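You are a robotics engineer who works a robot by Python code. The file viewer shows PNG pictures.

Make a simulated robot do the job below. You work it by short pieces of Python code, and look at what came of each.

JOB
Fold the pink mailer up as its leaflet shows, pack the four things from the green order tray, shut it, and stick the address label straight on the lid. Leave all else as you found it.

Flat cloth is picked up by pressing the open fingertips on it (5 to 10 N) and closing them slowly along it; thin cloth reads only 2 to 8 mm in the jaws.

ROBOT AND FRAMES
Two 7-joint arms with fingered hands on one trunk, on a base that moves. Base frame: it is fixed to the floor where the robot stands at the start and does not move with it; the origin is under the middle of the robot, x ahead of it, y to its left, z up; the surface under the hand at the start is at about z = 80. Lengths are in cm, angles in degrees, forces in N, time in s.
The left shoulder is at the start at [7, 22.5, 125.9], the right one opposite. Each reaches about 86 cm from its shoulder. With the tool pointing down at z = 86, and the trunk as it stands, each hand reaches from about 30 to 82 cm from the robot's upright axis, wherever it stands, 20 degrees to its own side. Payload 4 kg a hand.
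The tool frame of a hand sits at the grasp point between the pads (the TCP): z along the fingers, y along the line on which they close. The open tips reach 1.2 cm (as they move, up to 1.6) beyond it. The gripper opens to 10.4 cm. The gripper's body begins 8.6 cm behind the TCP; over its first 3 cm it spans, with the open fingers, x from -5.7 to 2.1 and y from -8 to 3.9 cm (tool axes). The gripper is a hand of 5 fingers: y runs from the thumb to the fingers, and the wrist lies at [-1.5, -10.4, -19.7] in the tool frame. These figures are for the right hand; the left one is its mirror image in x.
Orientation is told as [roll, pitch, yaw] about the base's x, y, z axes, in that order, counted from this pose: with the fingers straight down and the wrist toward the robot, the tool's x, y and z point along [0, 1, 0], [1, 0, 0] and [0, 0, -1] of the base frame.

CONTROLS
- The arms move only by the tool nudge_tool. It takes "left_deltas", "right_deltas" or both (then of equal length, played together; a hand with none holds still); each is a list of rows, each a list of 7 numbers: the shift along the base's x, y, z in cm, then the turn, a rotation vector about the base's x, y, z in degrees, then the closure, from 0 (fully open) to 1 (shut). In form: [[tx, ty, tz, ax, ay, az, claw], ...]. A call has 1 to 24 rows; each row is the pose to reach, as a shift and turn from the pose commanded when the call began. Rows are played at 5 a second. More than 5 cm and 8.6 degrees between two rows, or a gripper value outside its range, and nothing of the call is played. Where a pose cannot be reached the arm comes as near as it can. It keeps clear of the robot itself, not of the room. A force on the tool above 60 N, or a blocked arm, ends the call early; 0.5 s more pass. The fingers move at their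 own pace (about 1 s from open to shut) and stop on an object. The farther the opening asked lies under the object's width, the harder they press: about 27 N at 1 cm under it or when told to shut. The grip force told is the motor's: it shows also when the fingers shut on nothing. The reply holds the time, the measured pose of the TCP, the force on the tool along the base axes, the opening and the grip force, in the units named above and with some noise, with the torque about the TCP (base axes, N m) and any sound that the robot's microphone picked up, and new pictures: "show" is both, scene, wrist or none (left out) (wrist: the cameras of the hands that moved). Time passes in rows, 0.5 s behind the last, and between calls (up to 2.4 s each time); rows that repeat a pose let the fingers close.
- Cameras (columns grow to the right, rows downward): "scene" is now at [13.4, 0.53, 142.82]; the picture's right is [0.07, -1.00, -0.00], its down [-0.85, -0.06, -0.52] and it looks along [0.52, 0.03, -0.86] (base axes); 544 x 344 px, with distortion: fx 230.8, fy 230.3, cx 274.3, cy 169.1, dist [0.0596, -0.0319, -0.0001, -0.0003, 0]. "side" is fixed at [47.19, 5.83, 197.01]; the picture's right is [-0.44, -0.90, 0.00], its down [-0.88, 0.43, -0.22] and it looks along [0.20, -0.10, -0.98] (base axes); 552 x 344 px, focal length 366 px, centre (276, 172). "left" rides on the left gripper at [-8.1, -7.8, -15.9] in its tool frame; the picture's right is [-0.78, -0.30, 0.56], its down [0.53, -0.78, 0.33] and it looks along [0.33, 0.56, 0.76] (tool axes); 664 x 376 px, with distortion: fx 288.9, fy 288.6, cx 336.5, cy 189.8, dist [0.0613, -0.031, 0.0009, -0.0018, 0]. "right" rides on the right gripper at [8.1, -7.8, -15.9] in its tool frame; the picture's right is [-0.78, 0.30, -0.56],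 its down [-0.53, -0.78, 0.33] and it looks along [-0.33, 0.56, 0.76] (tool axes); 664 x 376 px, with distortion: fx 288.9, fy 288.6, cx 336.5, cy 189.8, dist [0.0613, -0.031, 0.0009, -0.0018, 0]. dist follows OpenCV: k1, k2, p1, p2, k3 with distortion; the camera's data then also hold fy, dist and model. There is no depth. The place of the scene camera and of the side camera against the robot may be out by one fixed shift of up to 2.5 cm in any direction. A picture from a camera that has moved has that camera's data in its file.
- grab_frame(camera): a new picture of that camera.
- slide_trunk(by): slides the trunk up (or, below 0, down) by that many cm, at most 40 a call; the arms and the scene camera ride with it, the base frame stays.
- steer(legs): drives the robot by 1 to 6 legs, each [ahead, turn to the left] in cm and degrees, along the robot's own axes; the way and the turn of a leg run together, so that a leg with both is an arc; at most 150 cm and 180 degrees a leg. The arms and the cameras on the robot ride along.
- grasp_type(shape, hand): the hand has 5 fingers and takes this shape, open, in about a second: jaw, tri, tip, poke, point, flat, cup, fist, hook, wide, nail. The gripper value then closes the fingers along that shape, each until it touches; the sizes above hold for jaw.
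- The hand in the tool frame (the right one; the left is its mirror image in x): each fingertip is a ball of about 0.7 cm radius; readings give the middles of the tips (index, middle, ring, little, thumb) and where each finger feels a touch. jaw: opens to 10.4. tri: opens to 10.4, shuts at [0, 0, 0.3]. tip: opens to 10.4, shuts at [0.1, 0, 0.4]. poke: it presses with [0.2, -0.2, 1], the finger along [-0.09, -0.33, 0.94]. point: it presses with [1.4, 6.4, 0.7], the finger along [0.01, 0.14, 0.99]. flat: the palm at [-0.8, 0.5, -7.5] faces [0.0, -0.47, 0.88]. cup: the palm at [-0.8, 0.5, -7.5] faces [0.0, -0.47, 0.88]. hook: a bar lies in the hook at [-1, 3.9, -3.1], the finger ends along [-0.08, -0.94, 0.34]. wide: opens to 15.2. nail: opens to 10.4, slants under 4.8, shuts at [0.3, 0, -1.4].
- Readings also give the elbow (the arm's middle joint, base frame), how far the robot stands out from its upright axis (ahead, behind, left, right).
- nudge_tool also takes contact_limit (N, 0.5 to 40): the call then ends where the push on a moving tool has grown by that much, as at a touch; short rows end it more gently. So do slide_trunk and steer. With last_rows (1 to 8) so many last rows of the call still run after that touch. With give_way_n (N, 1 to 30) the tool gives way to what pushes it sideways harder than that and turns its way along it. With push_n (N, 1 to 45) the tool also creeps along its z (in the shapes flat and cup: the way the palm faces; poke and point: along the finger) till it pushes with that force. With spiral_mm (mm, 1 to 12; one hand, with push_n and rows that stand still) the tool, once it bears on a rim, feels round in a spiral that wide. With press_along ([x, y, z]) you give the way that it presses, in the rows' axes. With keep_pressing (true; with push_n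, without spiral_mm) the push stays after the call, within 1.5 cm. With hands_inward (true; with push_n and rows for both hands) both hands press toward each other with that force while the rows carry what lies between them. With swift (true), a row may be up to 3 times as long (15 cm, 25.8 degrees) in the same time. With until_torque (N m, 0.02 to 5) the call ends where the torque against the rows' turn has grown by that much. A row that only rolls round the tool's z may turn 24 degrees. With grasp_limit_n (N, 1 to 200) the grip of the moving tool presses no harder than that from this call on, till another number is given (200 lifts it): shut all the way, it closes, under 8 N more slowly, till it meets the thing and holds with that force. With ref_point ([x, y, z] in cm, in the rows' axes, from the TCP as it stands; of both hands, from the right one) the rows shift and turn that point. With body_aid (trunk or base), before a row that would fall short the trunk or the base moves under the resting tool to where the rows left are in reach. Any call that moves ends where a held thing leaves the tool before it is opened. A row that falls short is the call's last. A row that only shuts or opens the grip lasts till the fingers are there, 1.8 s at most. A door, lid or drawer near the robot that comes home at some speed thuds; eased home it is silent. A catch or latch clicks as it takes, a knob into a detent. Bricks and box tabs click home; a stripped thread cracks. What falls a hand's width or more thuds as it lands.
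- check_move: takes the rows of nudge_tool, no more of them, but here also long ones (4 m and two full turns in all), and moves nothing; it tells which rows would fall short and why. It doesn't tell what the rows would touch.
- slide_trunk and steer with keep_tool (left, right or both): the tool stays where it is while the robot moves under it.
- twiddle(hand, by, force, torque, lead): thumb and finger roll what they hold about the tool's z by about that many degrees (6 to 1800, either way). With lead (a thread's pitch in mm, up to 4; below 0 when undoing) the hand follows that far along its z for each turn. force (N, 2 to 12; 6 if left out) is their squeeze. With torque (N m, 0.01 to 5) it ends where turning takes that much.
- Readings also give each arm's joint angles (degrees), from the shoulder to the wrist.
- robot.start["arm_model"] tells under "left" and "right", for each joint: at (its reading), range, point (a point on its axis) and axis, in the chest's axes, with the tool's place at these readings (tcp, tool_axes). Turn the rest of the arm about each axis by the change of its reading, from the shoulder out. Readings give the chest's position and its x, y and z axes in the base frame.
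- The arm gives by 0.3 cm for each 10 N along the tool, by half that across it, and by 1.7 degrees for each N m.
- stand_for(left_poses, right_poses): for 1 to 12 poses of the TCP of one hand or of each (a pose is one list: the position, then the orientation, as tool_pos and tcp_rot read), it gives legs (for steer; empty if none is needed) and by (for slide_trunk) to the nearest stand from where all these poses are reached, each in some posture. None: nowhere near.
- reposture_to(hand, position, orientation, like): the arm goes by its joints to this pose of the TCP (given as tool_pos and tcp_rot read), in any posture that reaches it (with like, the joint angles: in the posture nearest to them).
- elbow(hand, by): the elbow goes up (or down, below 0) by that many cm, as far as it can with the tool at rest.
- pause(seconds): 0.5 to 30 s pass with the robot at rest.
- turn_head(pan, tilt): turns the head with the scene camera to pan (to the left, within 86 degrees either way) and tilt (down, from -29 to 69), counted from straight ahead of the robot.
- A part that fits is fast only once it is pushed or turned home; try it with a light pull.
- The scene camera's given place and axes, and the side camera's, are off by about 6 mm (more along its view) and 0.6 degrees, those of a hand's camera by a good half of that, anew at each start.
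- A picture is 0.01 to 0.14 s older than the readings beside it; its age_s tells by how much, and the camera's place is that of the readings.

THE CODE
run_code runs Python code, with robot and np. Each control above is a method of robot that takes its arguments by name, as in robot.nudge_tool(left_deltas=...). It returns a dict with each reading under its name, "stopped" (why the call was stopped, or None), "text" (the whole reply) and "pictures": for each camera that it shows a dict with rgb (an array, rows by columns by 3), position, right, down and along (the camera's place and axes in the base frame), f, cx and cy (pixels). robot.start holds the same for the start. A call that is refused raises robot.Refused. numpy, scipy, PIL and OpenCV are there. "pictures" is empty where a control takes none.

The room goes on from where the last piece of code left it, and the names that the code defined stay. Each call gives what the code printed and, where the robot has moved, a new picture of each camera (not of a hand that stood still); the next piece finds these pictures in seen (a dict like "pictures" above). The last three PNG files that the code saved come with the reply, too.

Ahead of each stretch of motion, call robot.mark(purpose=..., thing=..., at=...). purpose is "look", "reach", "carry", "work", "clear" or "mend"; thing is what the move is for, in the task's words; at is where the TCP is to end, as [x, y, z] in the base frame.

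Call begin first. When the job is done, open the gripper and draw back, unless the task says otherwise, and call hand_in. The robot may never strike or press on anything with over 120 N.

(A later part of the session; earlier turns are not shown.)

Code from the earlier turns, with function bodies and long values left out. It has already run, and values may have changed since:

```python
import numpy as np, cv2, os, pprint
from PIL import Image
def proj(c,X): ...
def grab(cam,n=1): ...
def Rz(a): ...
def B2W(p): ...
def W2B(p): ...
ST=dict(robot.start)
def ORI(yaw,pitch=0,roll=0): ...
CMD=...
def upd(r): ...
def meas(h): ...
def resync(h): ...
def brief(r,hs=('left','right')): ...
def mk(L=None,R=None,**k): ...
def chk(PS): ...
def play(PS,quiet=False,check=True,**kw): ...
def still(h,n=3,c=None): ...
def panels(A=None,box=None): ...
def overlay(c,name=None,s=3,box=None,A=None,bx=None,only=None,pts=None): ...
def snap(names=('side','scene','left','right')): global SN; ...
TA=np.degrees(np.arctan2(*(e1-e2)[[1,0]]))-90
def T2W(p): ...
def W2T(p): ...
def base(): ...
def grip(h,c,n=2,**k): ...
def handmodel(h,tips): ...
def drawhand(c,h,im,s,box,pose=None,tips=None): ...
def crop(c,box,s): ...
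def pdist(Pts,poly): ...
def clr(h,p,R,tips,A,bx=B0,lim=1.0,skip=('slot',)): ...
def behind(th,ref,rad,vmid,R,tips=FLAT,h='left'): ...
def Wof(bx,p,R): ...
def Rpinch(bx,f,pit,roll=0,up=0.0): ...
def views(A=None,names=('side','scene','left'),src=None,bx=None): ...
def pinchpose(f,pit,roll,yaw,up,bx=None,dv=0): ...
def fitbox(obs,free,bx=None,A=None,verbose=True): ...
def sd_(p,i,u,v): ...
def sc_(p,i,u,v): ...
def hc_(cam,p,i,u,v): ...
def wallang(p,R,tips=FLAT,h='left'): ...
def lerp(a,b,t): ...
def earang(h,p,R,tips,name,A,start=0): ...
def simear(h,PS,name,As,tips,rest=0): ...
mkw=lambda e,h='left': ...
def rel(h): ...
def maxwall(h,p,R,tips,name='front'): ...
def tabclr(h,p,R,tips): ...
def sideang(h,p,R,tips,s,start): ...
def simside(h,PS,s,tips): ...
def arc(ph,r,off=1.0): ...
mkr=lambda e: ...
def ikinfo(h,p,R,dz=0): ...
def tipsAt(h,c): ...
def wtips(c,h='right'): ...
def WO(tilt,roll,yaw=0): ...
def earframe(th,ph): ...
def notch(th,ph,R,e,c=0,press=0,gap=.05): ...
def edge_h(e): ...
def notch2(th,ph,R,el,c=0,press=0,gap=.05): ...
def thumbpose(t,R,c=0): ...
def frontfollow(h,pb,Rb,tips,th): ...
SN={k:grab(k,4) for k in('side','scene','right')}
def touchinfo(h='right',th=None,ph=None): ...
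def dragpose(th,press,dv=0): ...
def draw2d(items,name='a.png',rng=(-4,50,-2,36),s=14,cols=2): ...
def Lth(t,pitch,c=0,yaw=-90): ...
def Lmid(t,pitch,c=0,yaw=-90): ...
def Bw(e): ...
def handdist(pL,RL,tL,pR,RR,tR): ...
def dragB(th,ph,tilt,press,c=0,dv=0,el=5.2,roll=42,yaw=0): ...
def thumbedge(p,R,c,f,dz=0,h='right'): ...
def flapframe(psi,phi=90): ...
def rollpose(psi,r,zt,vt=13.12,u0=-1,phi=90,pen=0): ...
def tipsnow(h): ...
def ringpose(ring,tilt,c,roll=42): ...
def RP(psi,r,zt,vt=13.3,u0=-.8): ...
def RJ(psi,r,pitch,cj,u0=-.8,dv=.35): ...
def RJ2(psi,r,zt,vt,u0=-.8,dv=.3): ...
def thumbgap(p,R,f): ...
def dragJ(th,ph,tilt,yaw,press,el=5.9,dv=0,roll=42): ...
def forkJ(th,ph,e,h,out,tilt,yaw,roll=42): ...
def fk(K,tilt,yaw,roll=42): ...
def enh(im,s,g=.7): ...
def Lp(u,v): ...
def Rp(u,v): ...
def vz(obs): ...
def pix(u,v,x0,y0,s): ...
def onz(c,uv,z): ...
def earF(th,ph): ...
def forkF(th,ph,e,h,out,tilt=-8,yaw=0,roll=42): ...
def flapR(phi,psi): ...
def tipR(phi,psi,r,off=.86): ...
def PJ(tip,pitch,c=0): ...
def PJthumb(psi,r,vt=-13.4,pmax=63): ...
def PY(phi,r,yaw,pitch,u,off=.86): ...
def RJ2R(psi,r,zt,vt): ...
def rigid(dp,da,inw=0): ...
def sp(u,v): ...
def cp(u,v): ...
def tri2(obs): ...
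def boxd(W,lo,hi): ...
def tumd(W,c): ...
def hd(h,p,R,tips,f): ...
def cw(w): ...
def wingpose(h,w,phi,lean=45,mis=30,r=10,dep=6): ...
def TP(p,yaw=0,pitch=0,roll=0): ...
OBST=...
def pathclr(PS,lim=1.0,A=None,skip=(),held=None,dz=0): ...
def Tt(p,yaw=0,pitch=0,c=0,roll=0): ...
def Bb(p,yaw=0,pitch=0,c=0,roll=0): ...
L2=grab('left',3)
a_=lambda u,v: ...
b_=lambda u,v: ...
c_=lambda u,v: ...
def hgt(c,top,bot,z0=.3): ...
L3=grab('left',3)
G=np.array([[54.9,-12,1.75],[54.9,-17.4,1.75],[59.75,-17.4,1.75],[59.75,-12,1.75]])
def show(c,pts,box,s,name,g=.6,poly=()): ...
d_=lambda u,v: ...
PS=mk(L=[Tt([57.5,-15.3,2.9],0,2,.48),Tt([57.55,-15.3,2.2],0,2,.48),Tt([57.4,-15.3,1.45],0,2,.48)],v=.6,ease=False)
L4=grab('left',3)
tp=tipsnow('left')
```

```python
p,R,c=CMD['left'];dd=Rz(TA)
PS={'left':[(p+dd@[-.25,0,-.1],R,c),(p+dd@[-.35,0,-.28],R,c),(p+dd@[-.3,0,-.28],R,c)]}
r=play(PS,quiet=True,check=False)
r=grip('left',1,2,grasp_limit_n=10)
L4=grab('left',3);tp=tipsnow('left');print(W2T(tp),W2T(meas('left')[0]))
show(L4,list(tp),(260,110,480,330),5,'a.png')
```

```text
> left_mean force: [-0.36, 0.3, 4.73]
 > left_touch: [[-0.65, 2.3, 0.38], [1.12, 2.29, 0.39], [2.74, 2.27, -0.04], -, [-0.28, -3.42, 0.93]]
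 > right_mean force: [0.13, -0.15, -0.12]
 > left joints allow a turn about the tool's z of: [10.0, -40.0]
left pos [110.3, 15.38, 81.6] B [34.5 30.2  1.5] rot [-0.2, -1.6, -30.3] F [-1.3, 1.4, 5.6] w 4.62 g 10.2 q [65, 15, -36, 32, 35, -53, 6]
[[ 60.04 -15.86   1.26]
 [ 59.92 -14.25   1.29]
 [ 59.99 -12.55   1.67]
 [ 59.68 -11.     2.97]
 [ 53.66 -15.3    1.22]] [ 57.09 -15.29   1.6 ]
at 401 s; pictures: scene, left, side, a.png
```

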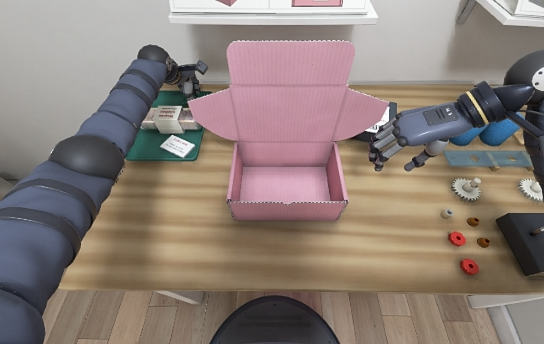

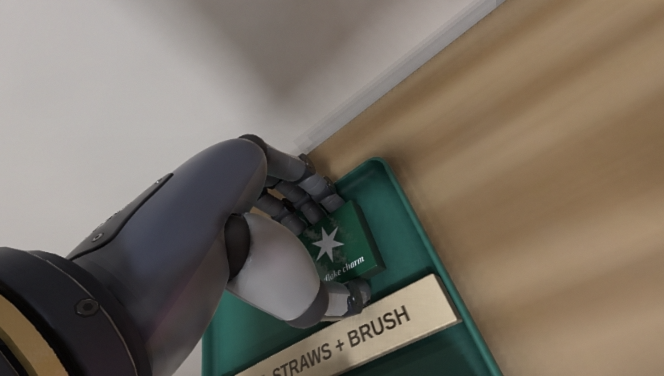

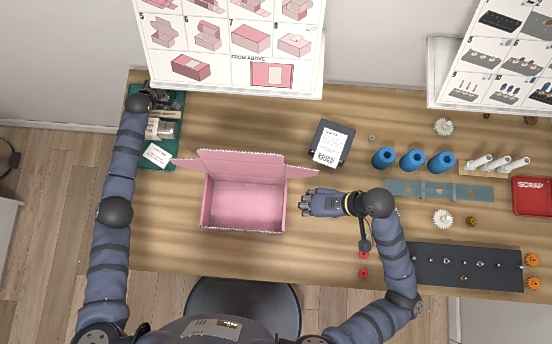

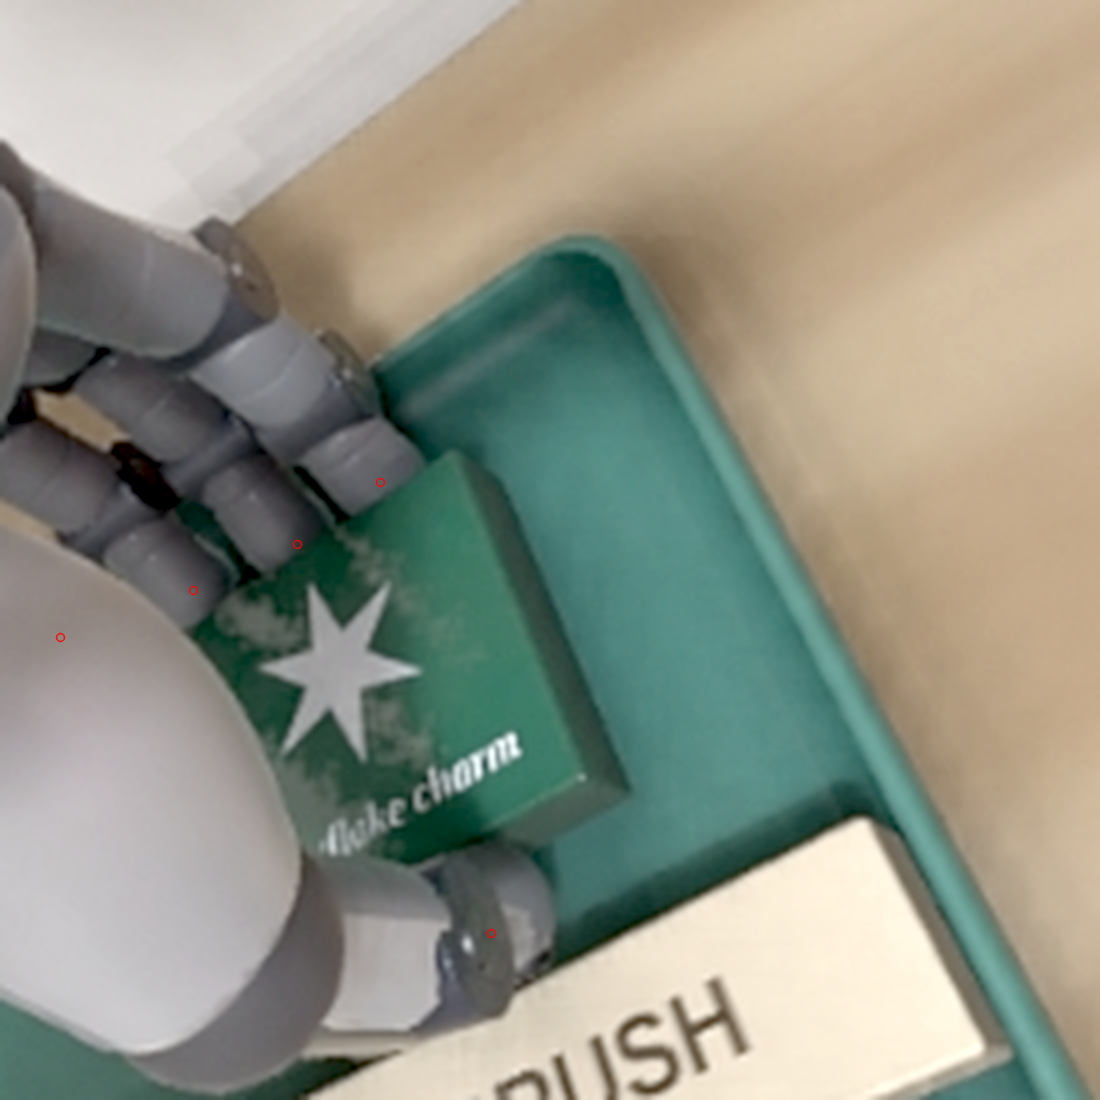

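```python
HG=np.array([[x,y,.4,.7] for x in(-1.3,2.7) for y in(-2,1.6)])
def pathclr(PS,lim=1.0,A=None,skip=(),held=None,dz=0,w=None):
    for h,ps in PS.items():
        best={}
        for i,(p,R,c) in enumerate(ps):
            M,Lb=handmodel(h,tipsAt(h,c if w is None else cw(w)))
            if held is not None: M=np.vstack([M,held]);Lb=np.r_[Lb,['held']*len(held)]
            W=M[:,:3]@R.T+p+[0,0,dz];T=W2T(W);ds={n:f(T) for n,f in OBST.items() if n not in skip}
            for n,Pn in panels(A).items():
                if n.startswith(('slot','e')) or n in skip: continue
                ds[n]=pdist(W,Pn)-.14
            for n,d in ds.items():
                d=d-M[:,3];j=d.argmin()
                if d[j]<lim and (n not in best or d[j]<best[n][0]): best[n]=(round(float(d[j]),1),str(Lb[j]),i)
        print(h,len(ps),best)
PS=mk(L=[Tt([57,-15.2,3.5],0,2,1),Tt([54.2,-14.8,7.3],0,2,1),Tt([50,-14,9.3],0,2,1),Tt([43,-13,10],0,2,1)],v=3)
pathclr(PS,2,held=HG,w=4.6)
robot.mark(purpose='carry',thing='small green charm box',at=B2W([-4.6,-3,1.5]).round(1).tolist())
r=play(PS)
if not r['stopped']:
    r=upd(robot.slide_trunk(by=10));resync('left');resync('right');brief(r)
L5=grab('left',3);Image.fromarray(enh(L5['rgb'],2,.8)).save('a.png')
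```

```text
left 8 {'long': (1.3, 'thumb', 0), 'tum': (1.8, 'thumb', 3)}
8 rows: every row is in reach
 > left_touch: [[-0.6, 2.26, 0.41], [1.09, 2.29, 0.29], [2.85, 2.35, 0.03], -, [-0.05, -2.61, 0.34]]
 > left joints allow a turn about the tool's z of: [100.0, -70.0]
left pos [99.19, 24.46, 89.9] B [20.3 32.3  9.8] rot [0.4, -2.1, -30.3] F [-0.8, 0.5, -0.8] w 4.19 g 10.5 q [46, 38, -30, 92, 37, -80, 24]
 > left_touch: [[-0.61, 2.23, 0.35], [1.06, 2.3, 0.36], [2.74, 2.33, 0.01], -, [0.0, -2.64, 0.34]]
left pos [99.2, 24.39, 99.73] B [20.4 32.3 19.6] rot [0.4, -1.9, -30.4] F [-0.4, -0.1, 0.1] w 4.2 g 10.4 q [46, 38, -30, 92, 37, -80, 24]
right pos [52.77, -9.96, 104.82] B [ -2.  -21.   24.7] rot [0.2, -5.0, 57.9] F [0.4, -0.1, -0.1] w 4.36 g 0.1 q [31, 49, -10, 114, 99, -98, -44]
at 405 s; pictures: scene, right, left, side, a.png
```

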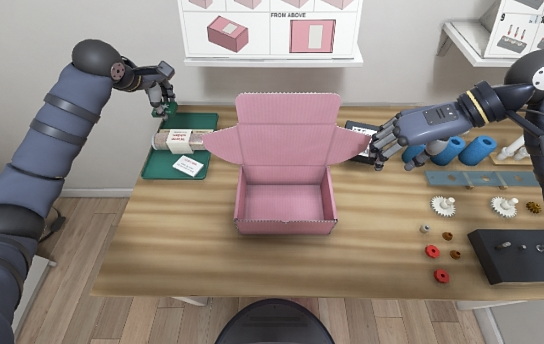

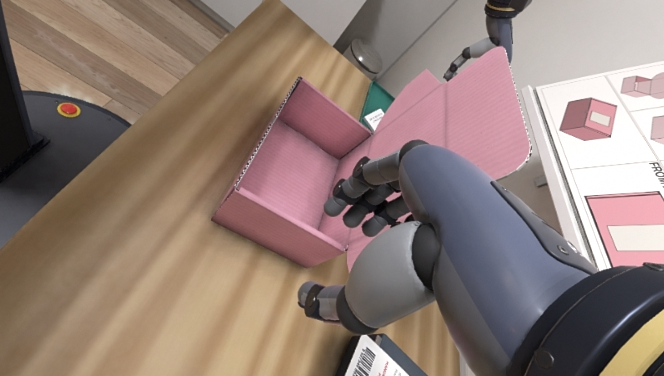

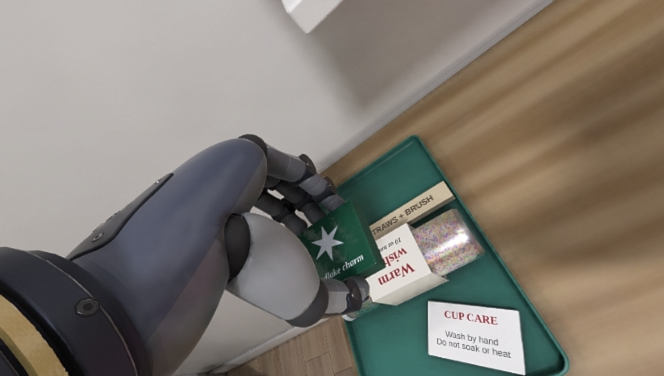

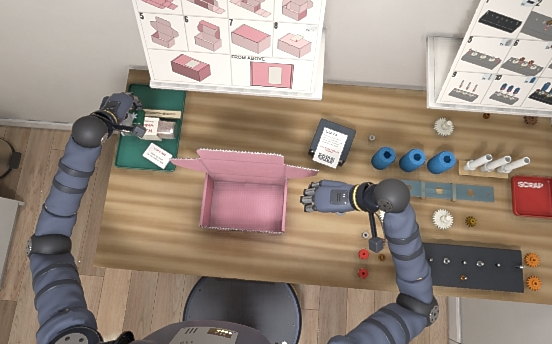

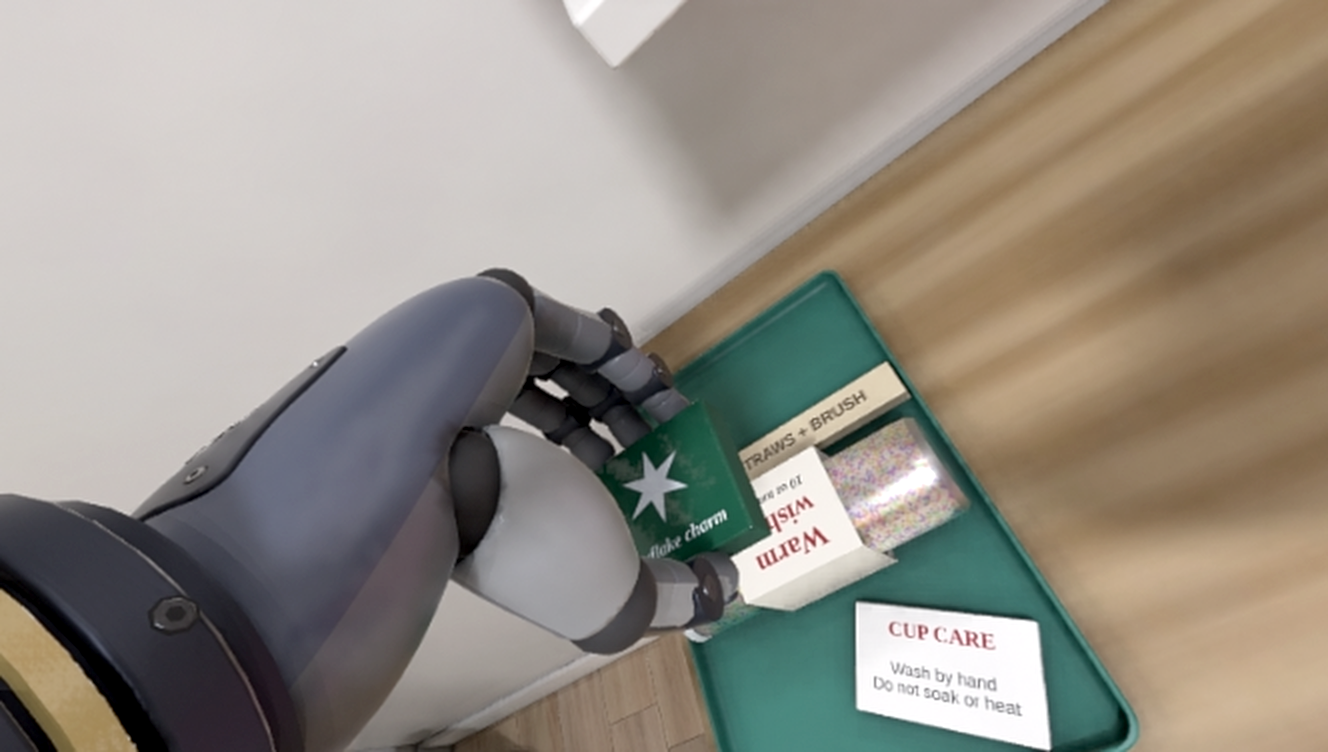

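```python
PS=mk(L=[Tt([33,-14,18.5],-25,2,1),Tt([22,-22,16.5],-58,2,1),Bb([-4.2,11,14],-80,2,1),Bb([-5,2.5,12],-90,2,1),Bb([-5.05,0.5,7],-90,2,1),Bb([-5.05,0.5,2.6],-90,2,1)])
pathclr(PS,2,held=HG,w=4.6)
r=play(PS)
snap();overlay(SN['left'],'a.png',s=2);overlay(SN['right'],'b.png',s=2)
```

```text
left 18 {'front': (0.7, 'palm', 17), 'table': (1.5, 'held', 17), 'floor': (1.2, 'held', 17)}
18 rows: every row is in reach
 > left_touch: [[-0.58, 2.25, 0.38], [0.99, 2.33, 0.38], [2.66, 2.32, 0.03], -, [-0.11, -2.53, 0.28]]
 > left joints allow a turn about the tool's z of: [170.0, -110.0]
left pos [61.01, 9.98, 82.75] B [-5.1  0.4  2.7] rot [-0.5, -1.9, -120.7] F [-0.3, 0.3, 0.1] w 4.22 g 9.9 q [30, 24, -56, 105, 60, -68, -34]
at 409 s; pictures: scene, left, side, a.png, b.png
```

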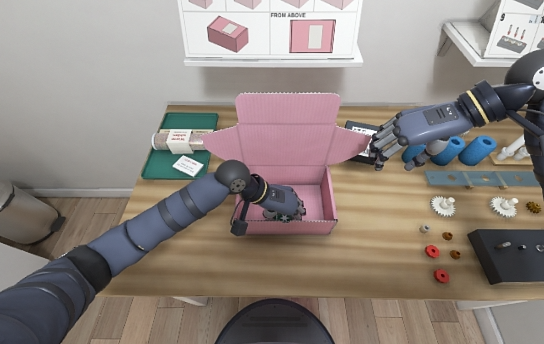

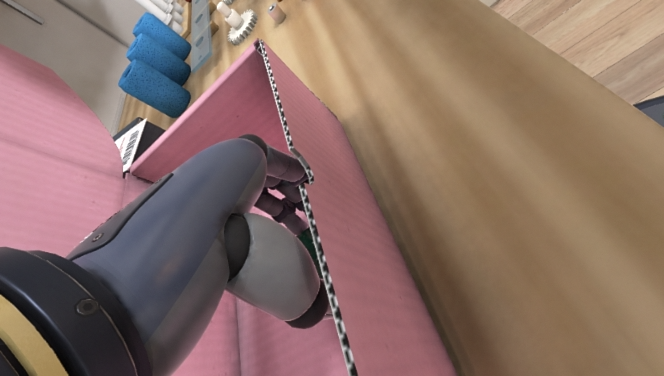

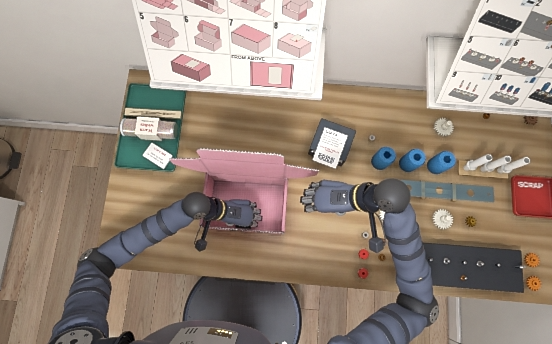

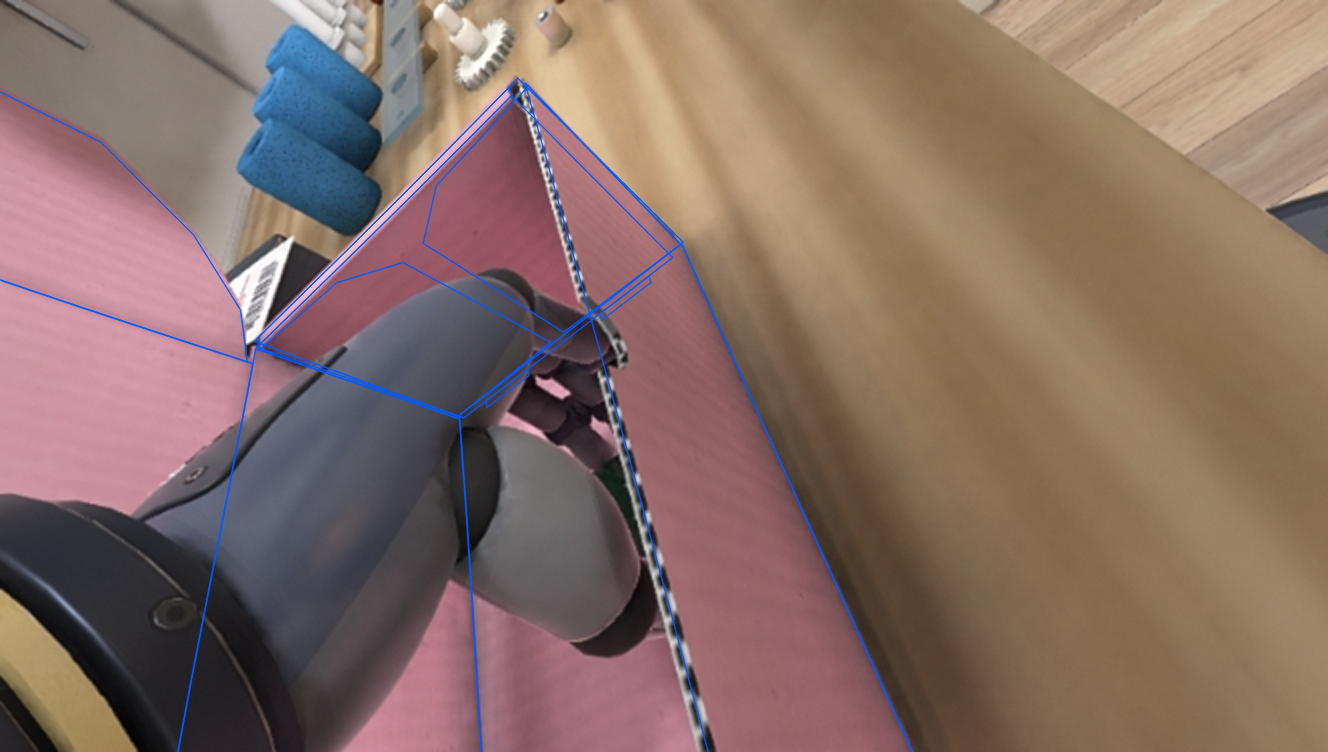

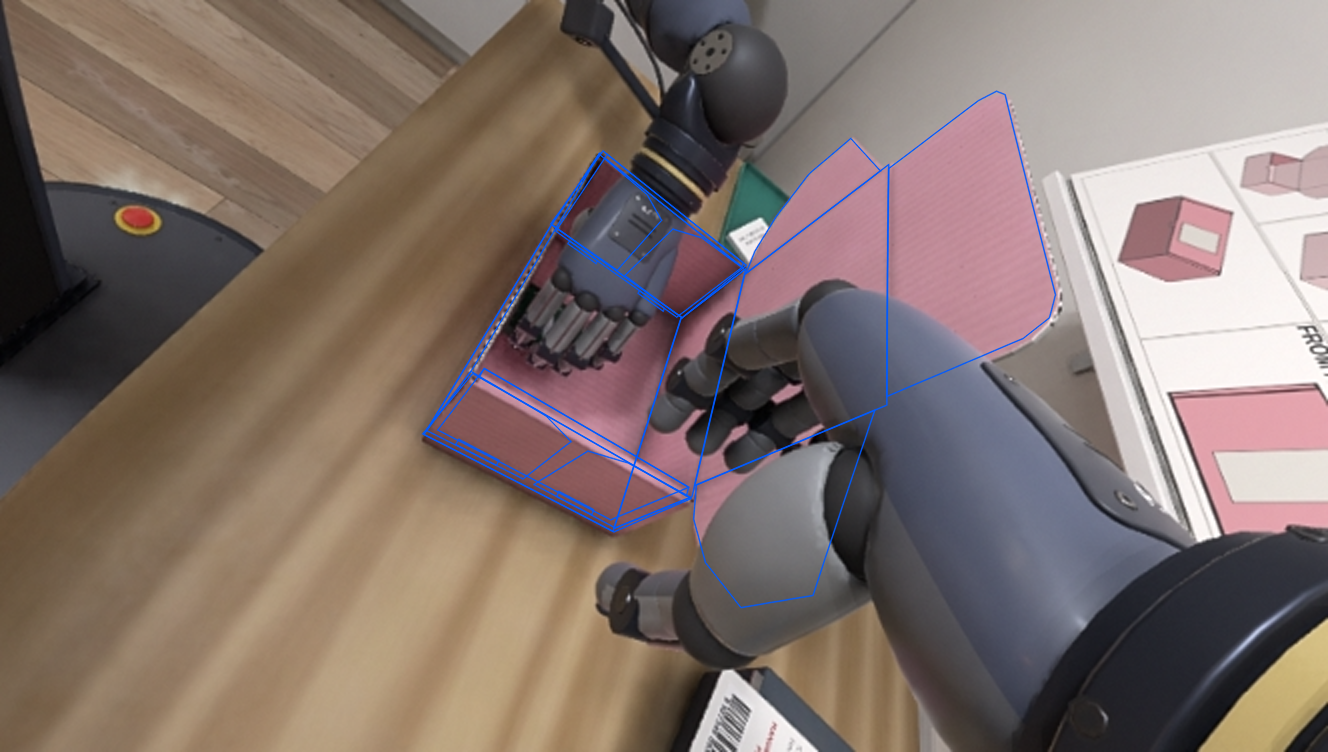

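```python
r=play(mk(L=[Bb([-5.05,0.5,1.3],-90,2,1)],v=.7,ease=False),contact_limit=2.5)
robot.mark(purpose='clear',thing='small green charm box',at=np.round(CMD['left'][0],1).tolist())
r=grip('left',.4,1,grasp_limit_n=200)
PS=mk(L=[Bb([-5,0.5,7],-90,2,.4),Bb([-4.8,2.5,12.5],-88,2,.4),Bb([-4,11,14.5],-78,2,.35),Tt([22,-21.5,16],-52,4,.3),Tt([33,-13.5,15],-20,7,.25),Tt([42.5,-12,12.5],-2,10,.22),Tt([45.1,-11.9,8.8],0,10,.22)])
pathclr(PS,1.5)
robot.mark(purpose='reach',thing='tumbler',at=T2W([45.2,-11.9,4.2]).round(1).tolist())
r=play(PS)
snap();L6=SN['left'];tp=tipsnow('left');print(W2T(tp))
S6=np.array([[42.4,-7.6,6.3],[42.4,-14.6,6.3],[48.2,-14.6,6.3],[48.2,-7.6,6.3]])
show(L6,list(tp),(200,100,560,376),3,'a.png',g=.9,poly=[T2W(S6)]);overlay(SN['right'],'b.png',s=2)
```

```text
2 rows: every row is in reach
 > left_touch: [[-0.52, 2.33, 0.4], [0.98, 2.3, 0.42], [2.73, 2.31, -0.05], -, [-0.05, -2.57, 0.32]]
 > left joints allow a turn about the tool's z of: [170.0, -110.0]
left pos [61.09, 9.95, 81.56] B [-5.   0.4  1.5] rot [-0.3, -2.0, -120.6] F [1.0, -0.1, -0.3] w 4.22 g 10.0 q [29, 24, -56, 103, 60, -67, -36]
 > left_mean force: [0.23, -0.26, 0.1]
 > right_mean force: [0.01, 0.01, -0.08]
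 > left joints allow a turn about the tool's z of: [170.0, -110.0]
left pos [61.08, 9.9, 81.59] B [-5.   0.3  1.5] rot [-0.3, -2.0, -120.6] F [0.2, 0.6, -0.5] w 6.41 g 0.0 q [29, 24, -56, 103, 60, -67, -36]
left 19 {'front': (0.7, 'thumb', 0)}
19 rows: every row is in reach
 > left joints allow a turn about the tool's z of: [100.0, -130.0]
left pos [101.75, 24.42, 88.9] B [22.6 33.6  8.8] rot [-0.1, -9.9, -30.6] F [0.4, -0.1, 0.3] w 8.1 g 0.0 q [32, 34, -25, 84, 28, -57, 20]
[[ 49.82 -12.48   9.25]
 [ 49.77 -10.73   9.3 ]
 [ 49.92  -9.09   9.72]
 [ 49.69  -7.51  11.16]
 [ 40.39 -11.83   7.81]]
at 415 s; pictures: scene, left, side, a.png, b.png
```

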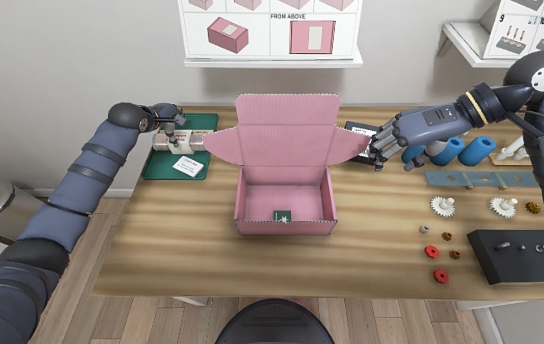

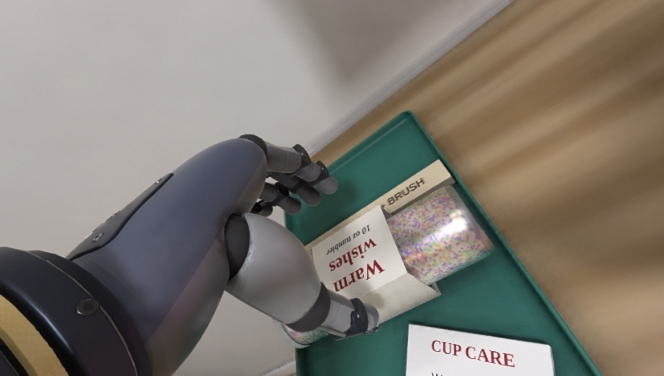

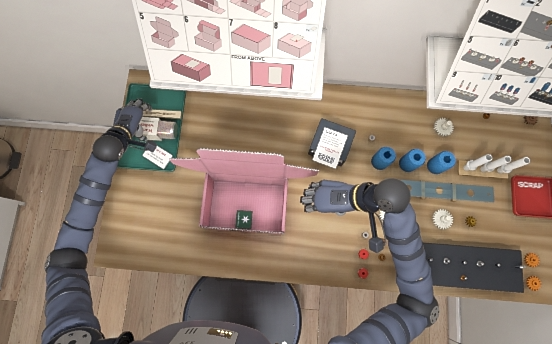

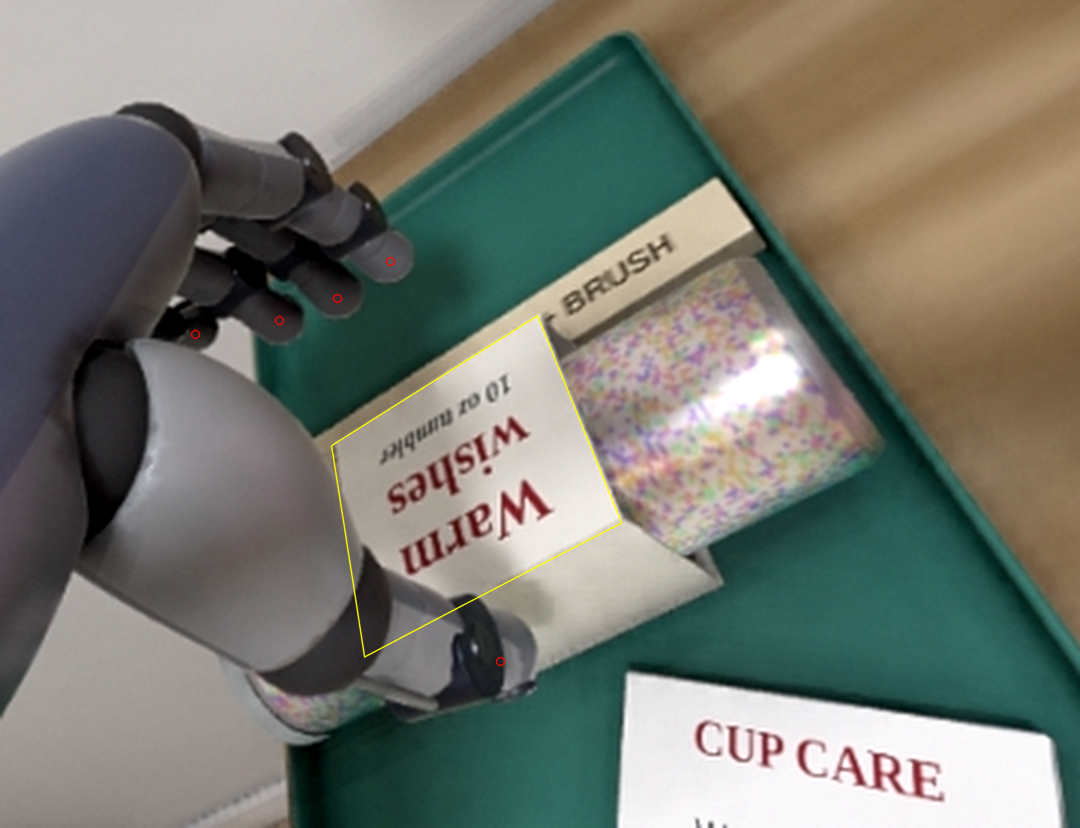

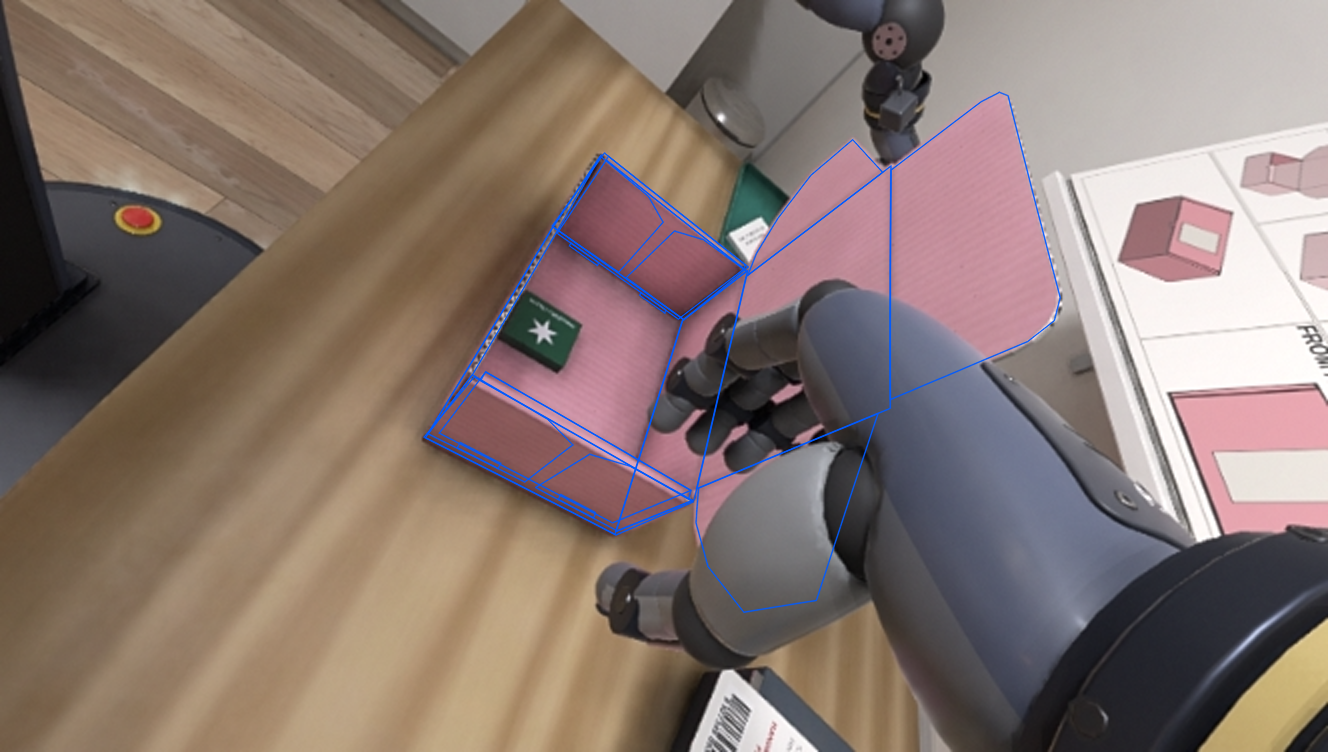

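```python
r=play(mk(L=[Tt([45.25,-11.9,6],0,10,.24),Tt([45.3,-11.9,4.2],0,10,.28)],v=2),quiet=True)
r=grip('left',1,2,grasp_limit_n=18)
F0=np.array(ST['left_mean force']) if 'left_mean force' in ST else None
print(W2T(tipsnow('left')),W2T(meas('left')[0]))
```

```text
4 rows: every row is in reach
 > left_mean force: [0.25, 0.08, 0.06]
 > left_touch: [[-0.62, 2.94, 0.4], [1.08, 2.86, 0.28], [2.76, 2.82, -0.07], -, [-0.18, -2.95, 0.33]]
 > right_mean force: [0.37, -0.09, -0.13]
 > left joints allow a turn about the tool's z of: [90.0, -120.0]
left pos [101.92, 24.44, 84.3] B [22.7 33.7  4.2] rot [-0.1, -9.9, -30.6] F [-0.9, 1.0, 0.5] w 5.23 g 17.7 q [30, 32, -26, 78, 26, -50, 19]
[[ 48.68 -12.26   4.55]
 [ 48.62 -10.54   4.46]
 [ 48.48  -8.96   4.85]
 [ 48.74  -7.55   6.17]
 [ 41.9  -11.72   3.38]] [ 45.27 -11.72   4.3 ]
at 418 s; pictures: scene, left, side
```

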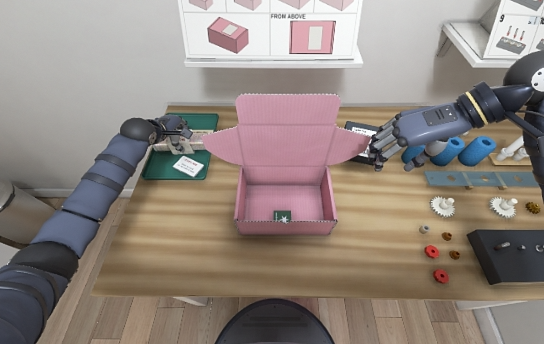

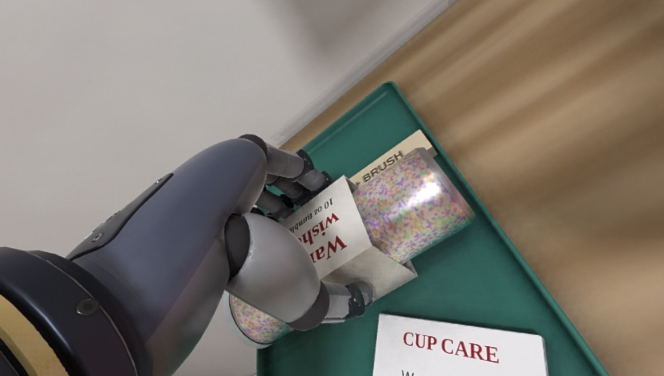

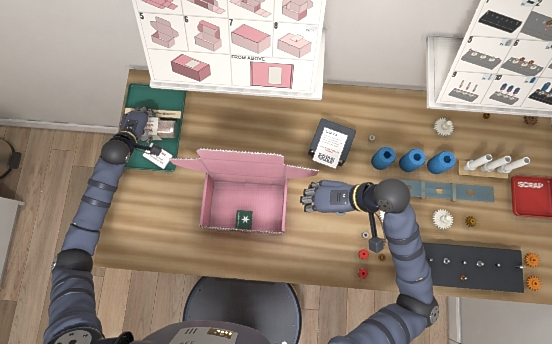

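```python
def heldtum():
    R=ORI(0,10);c=np.array([0,0.6,-0.9])
    return np.array([[*(R.T@(c+[0,y,0])),2.75] for y in(-6.6,-4.5,-2,0,2,4.5,6.6)]+[[*(R.T@(c+[a,y,b])),.1] for y in(-3.5,3.5) for a in(-2.8,2.8) for b in(-2.8,2.8)]+[[*(R.T@(c+[a,y,b])),.1] for y in(-9.1,9.1) for a,b in((2.6,0),(-2.6,0),(0,2.6),(0,-2.6))])
HT=heldtum()
OBST['green']=lambda T:boxd(W2B(T2W(T)),[-7,-2.2,0],[-1.6,2.8,1.75])
PS=mk(L=[Tt([45,-11.7,7.5],0,10,1),Tt([40,-11.7,12],0,8,1),Tt([30,-12.3,14.8],-2,4,1),Tt([22.8,-18.5,15.8],-5,2,1),Bb([-0.3,14,15.8],-4,3,1),Bb([0.3,3,15.2],-1,7,1),Bb([1.2,-0.5,12],0,10,1),Bb([1.6,-0.6,8],0,10,1),Bb([1.7,-0.6,5.2],0,10,1)],v=3.6)
pathclr(PS,2,held=HT,w=5.3,skip=('tum',));chk(PS)
print([ikinfo('left',p,R) for p,R,c in PS['left'][6:18]])
```

```text
left 20 {'tL': (1.0, 'held', 15), 'iL': (1.0, 'held', 15), 'sL': (1.1, 'held', 15), 'lid': (0.7, 'middle', 18), 'back': (0.6, 'middle', 19), 'green': (0.8, 'held', 19), 'table': (1.5, 'held', 19), 'floor': (1.2, 'held', 19)}
20 rows: every row is in reach
[([11, 19, 6, 124, 21, -94, 4], 20), ([9, 10, 8, 130, 15, -100, -2], 14), ([8, 0, 9, 135, 8, -105, -9], 8), ([6, 1, 1, 138, 4, -104, -3], 6), ([6, 1, -7, 137, -1, -104, 3], 6), ([7, -3, -14, 136, -7, -103, 5], 8), ([8, -4, -22, 134, -12, -103, 11], 10), ([9, -4, -29, 131, -17, -102, 17], 12), ([68, 27, -90, 128, 25, -98, 93], 16), ([80, 19, -102, 123, 31, -95, 106], 20), ([15, -3, -49, 117, -24, -96, 40], 18), ([12, -2, -48, 113, -27, -89, 42], 20)]
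at 418 s; pictures: scene, side
```

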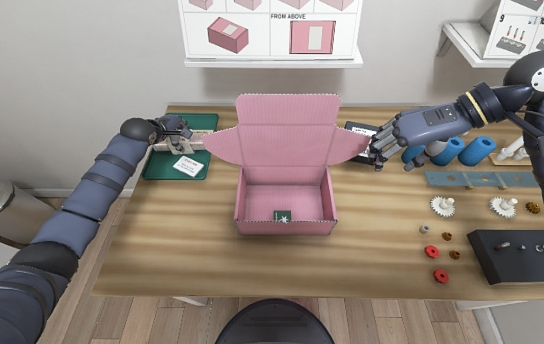

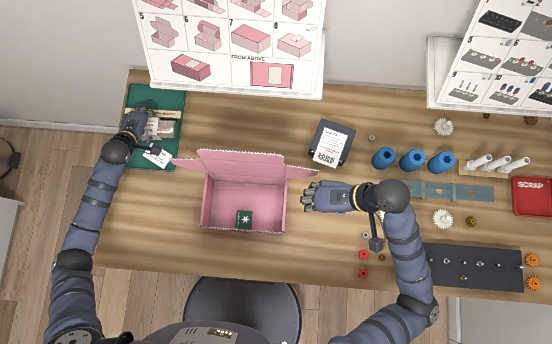

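```python
PS=mk(L=[Tt([45,-11.7,7.5],0,10,1),Tt([40,-11.5,12],0,8,1),Tt([29.5,-12,14.8],-2,4,1),Tt([22.6,-18,15.8],-5,2,1),Bb([-0.3,14,15.9],-4,3,1),Bb([0.3,3.5,15.6],-1,7,1),Bb([0.9,-0.6,14.3],0,10,1)],v=3.6)
pathclr(PS,2,held=HT,w=5.3,skip=('tum',))
robot.mark(purpose='carry',thing='tumbler',at=B2W([1.7,-.6,4]).round(1).tolist())
r=play(PS)
r=upd(robot.nudge_tool(left_deltas=still('left',2))) if False else r
snap();views(names=('side','scene','right'))
```

```text
left 18 {'sL': (1.7, 'held', 15), 'tL': (1.5, 'held', 16), 'iL': (1.5, 'held', 16), 'lid': (1.7, 'middle', 17)}
18 rows: every row is in reach
 > left_touch: [[-0.61, 2.71, 0.31], [1.12, 2.85, 0.27], [2.69, 2.81, -0.09], -, [-0.06, -3.02, 0.41]]
 > left joints allow a turn about the tool's z of: [260.0, -20.0]
left pos [65.4, 6.16, 94.62] B [ 0.6 -0.7 14.5] rot [-0.2, -10.1, -31.0] F [0.0, 0.2, -1.7] w 5.04 g 18.1 q [31, 6, -61, 119, -11, -105, 57]
at 422 s; pictures: scene, left, side, a.png, b.png, c.png
```

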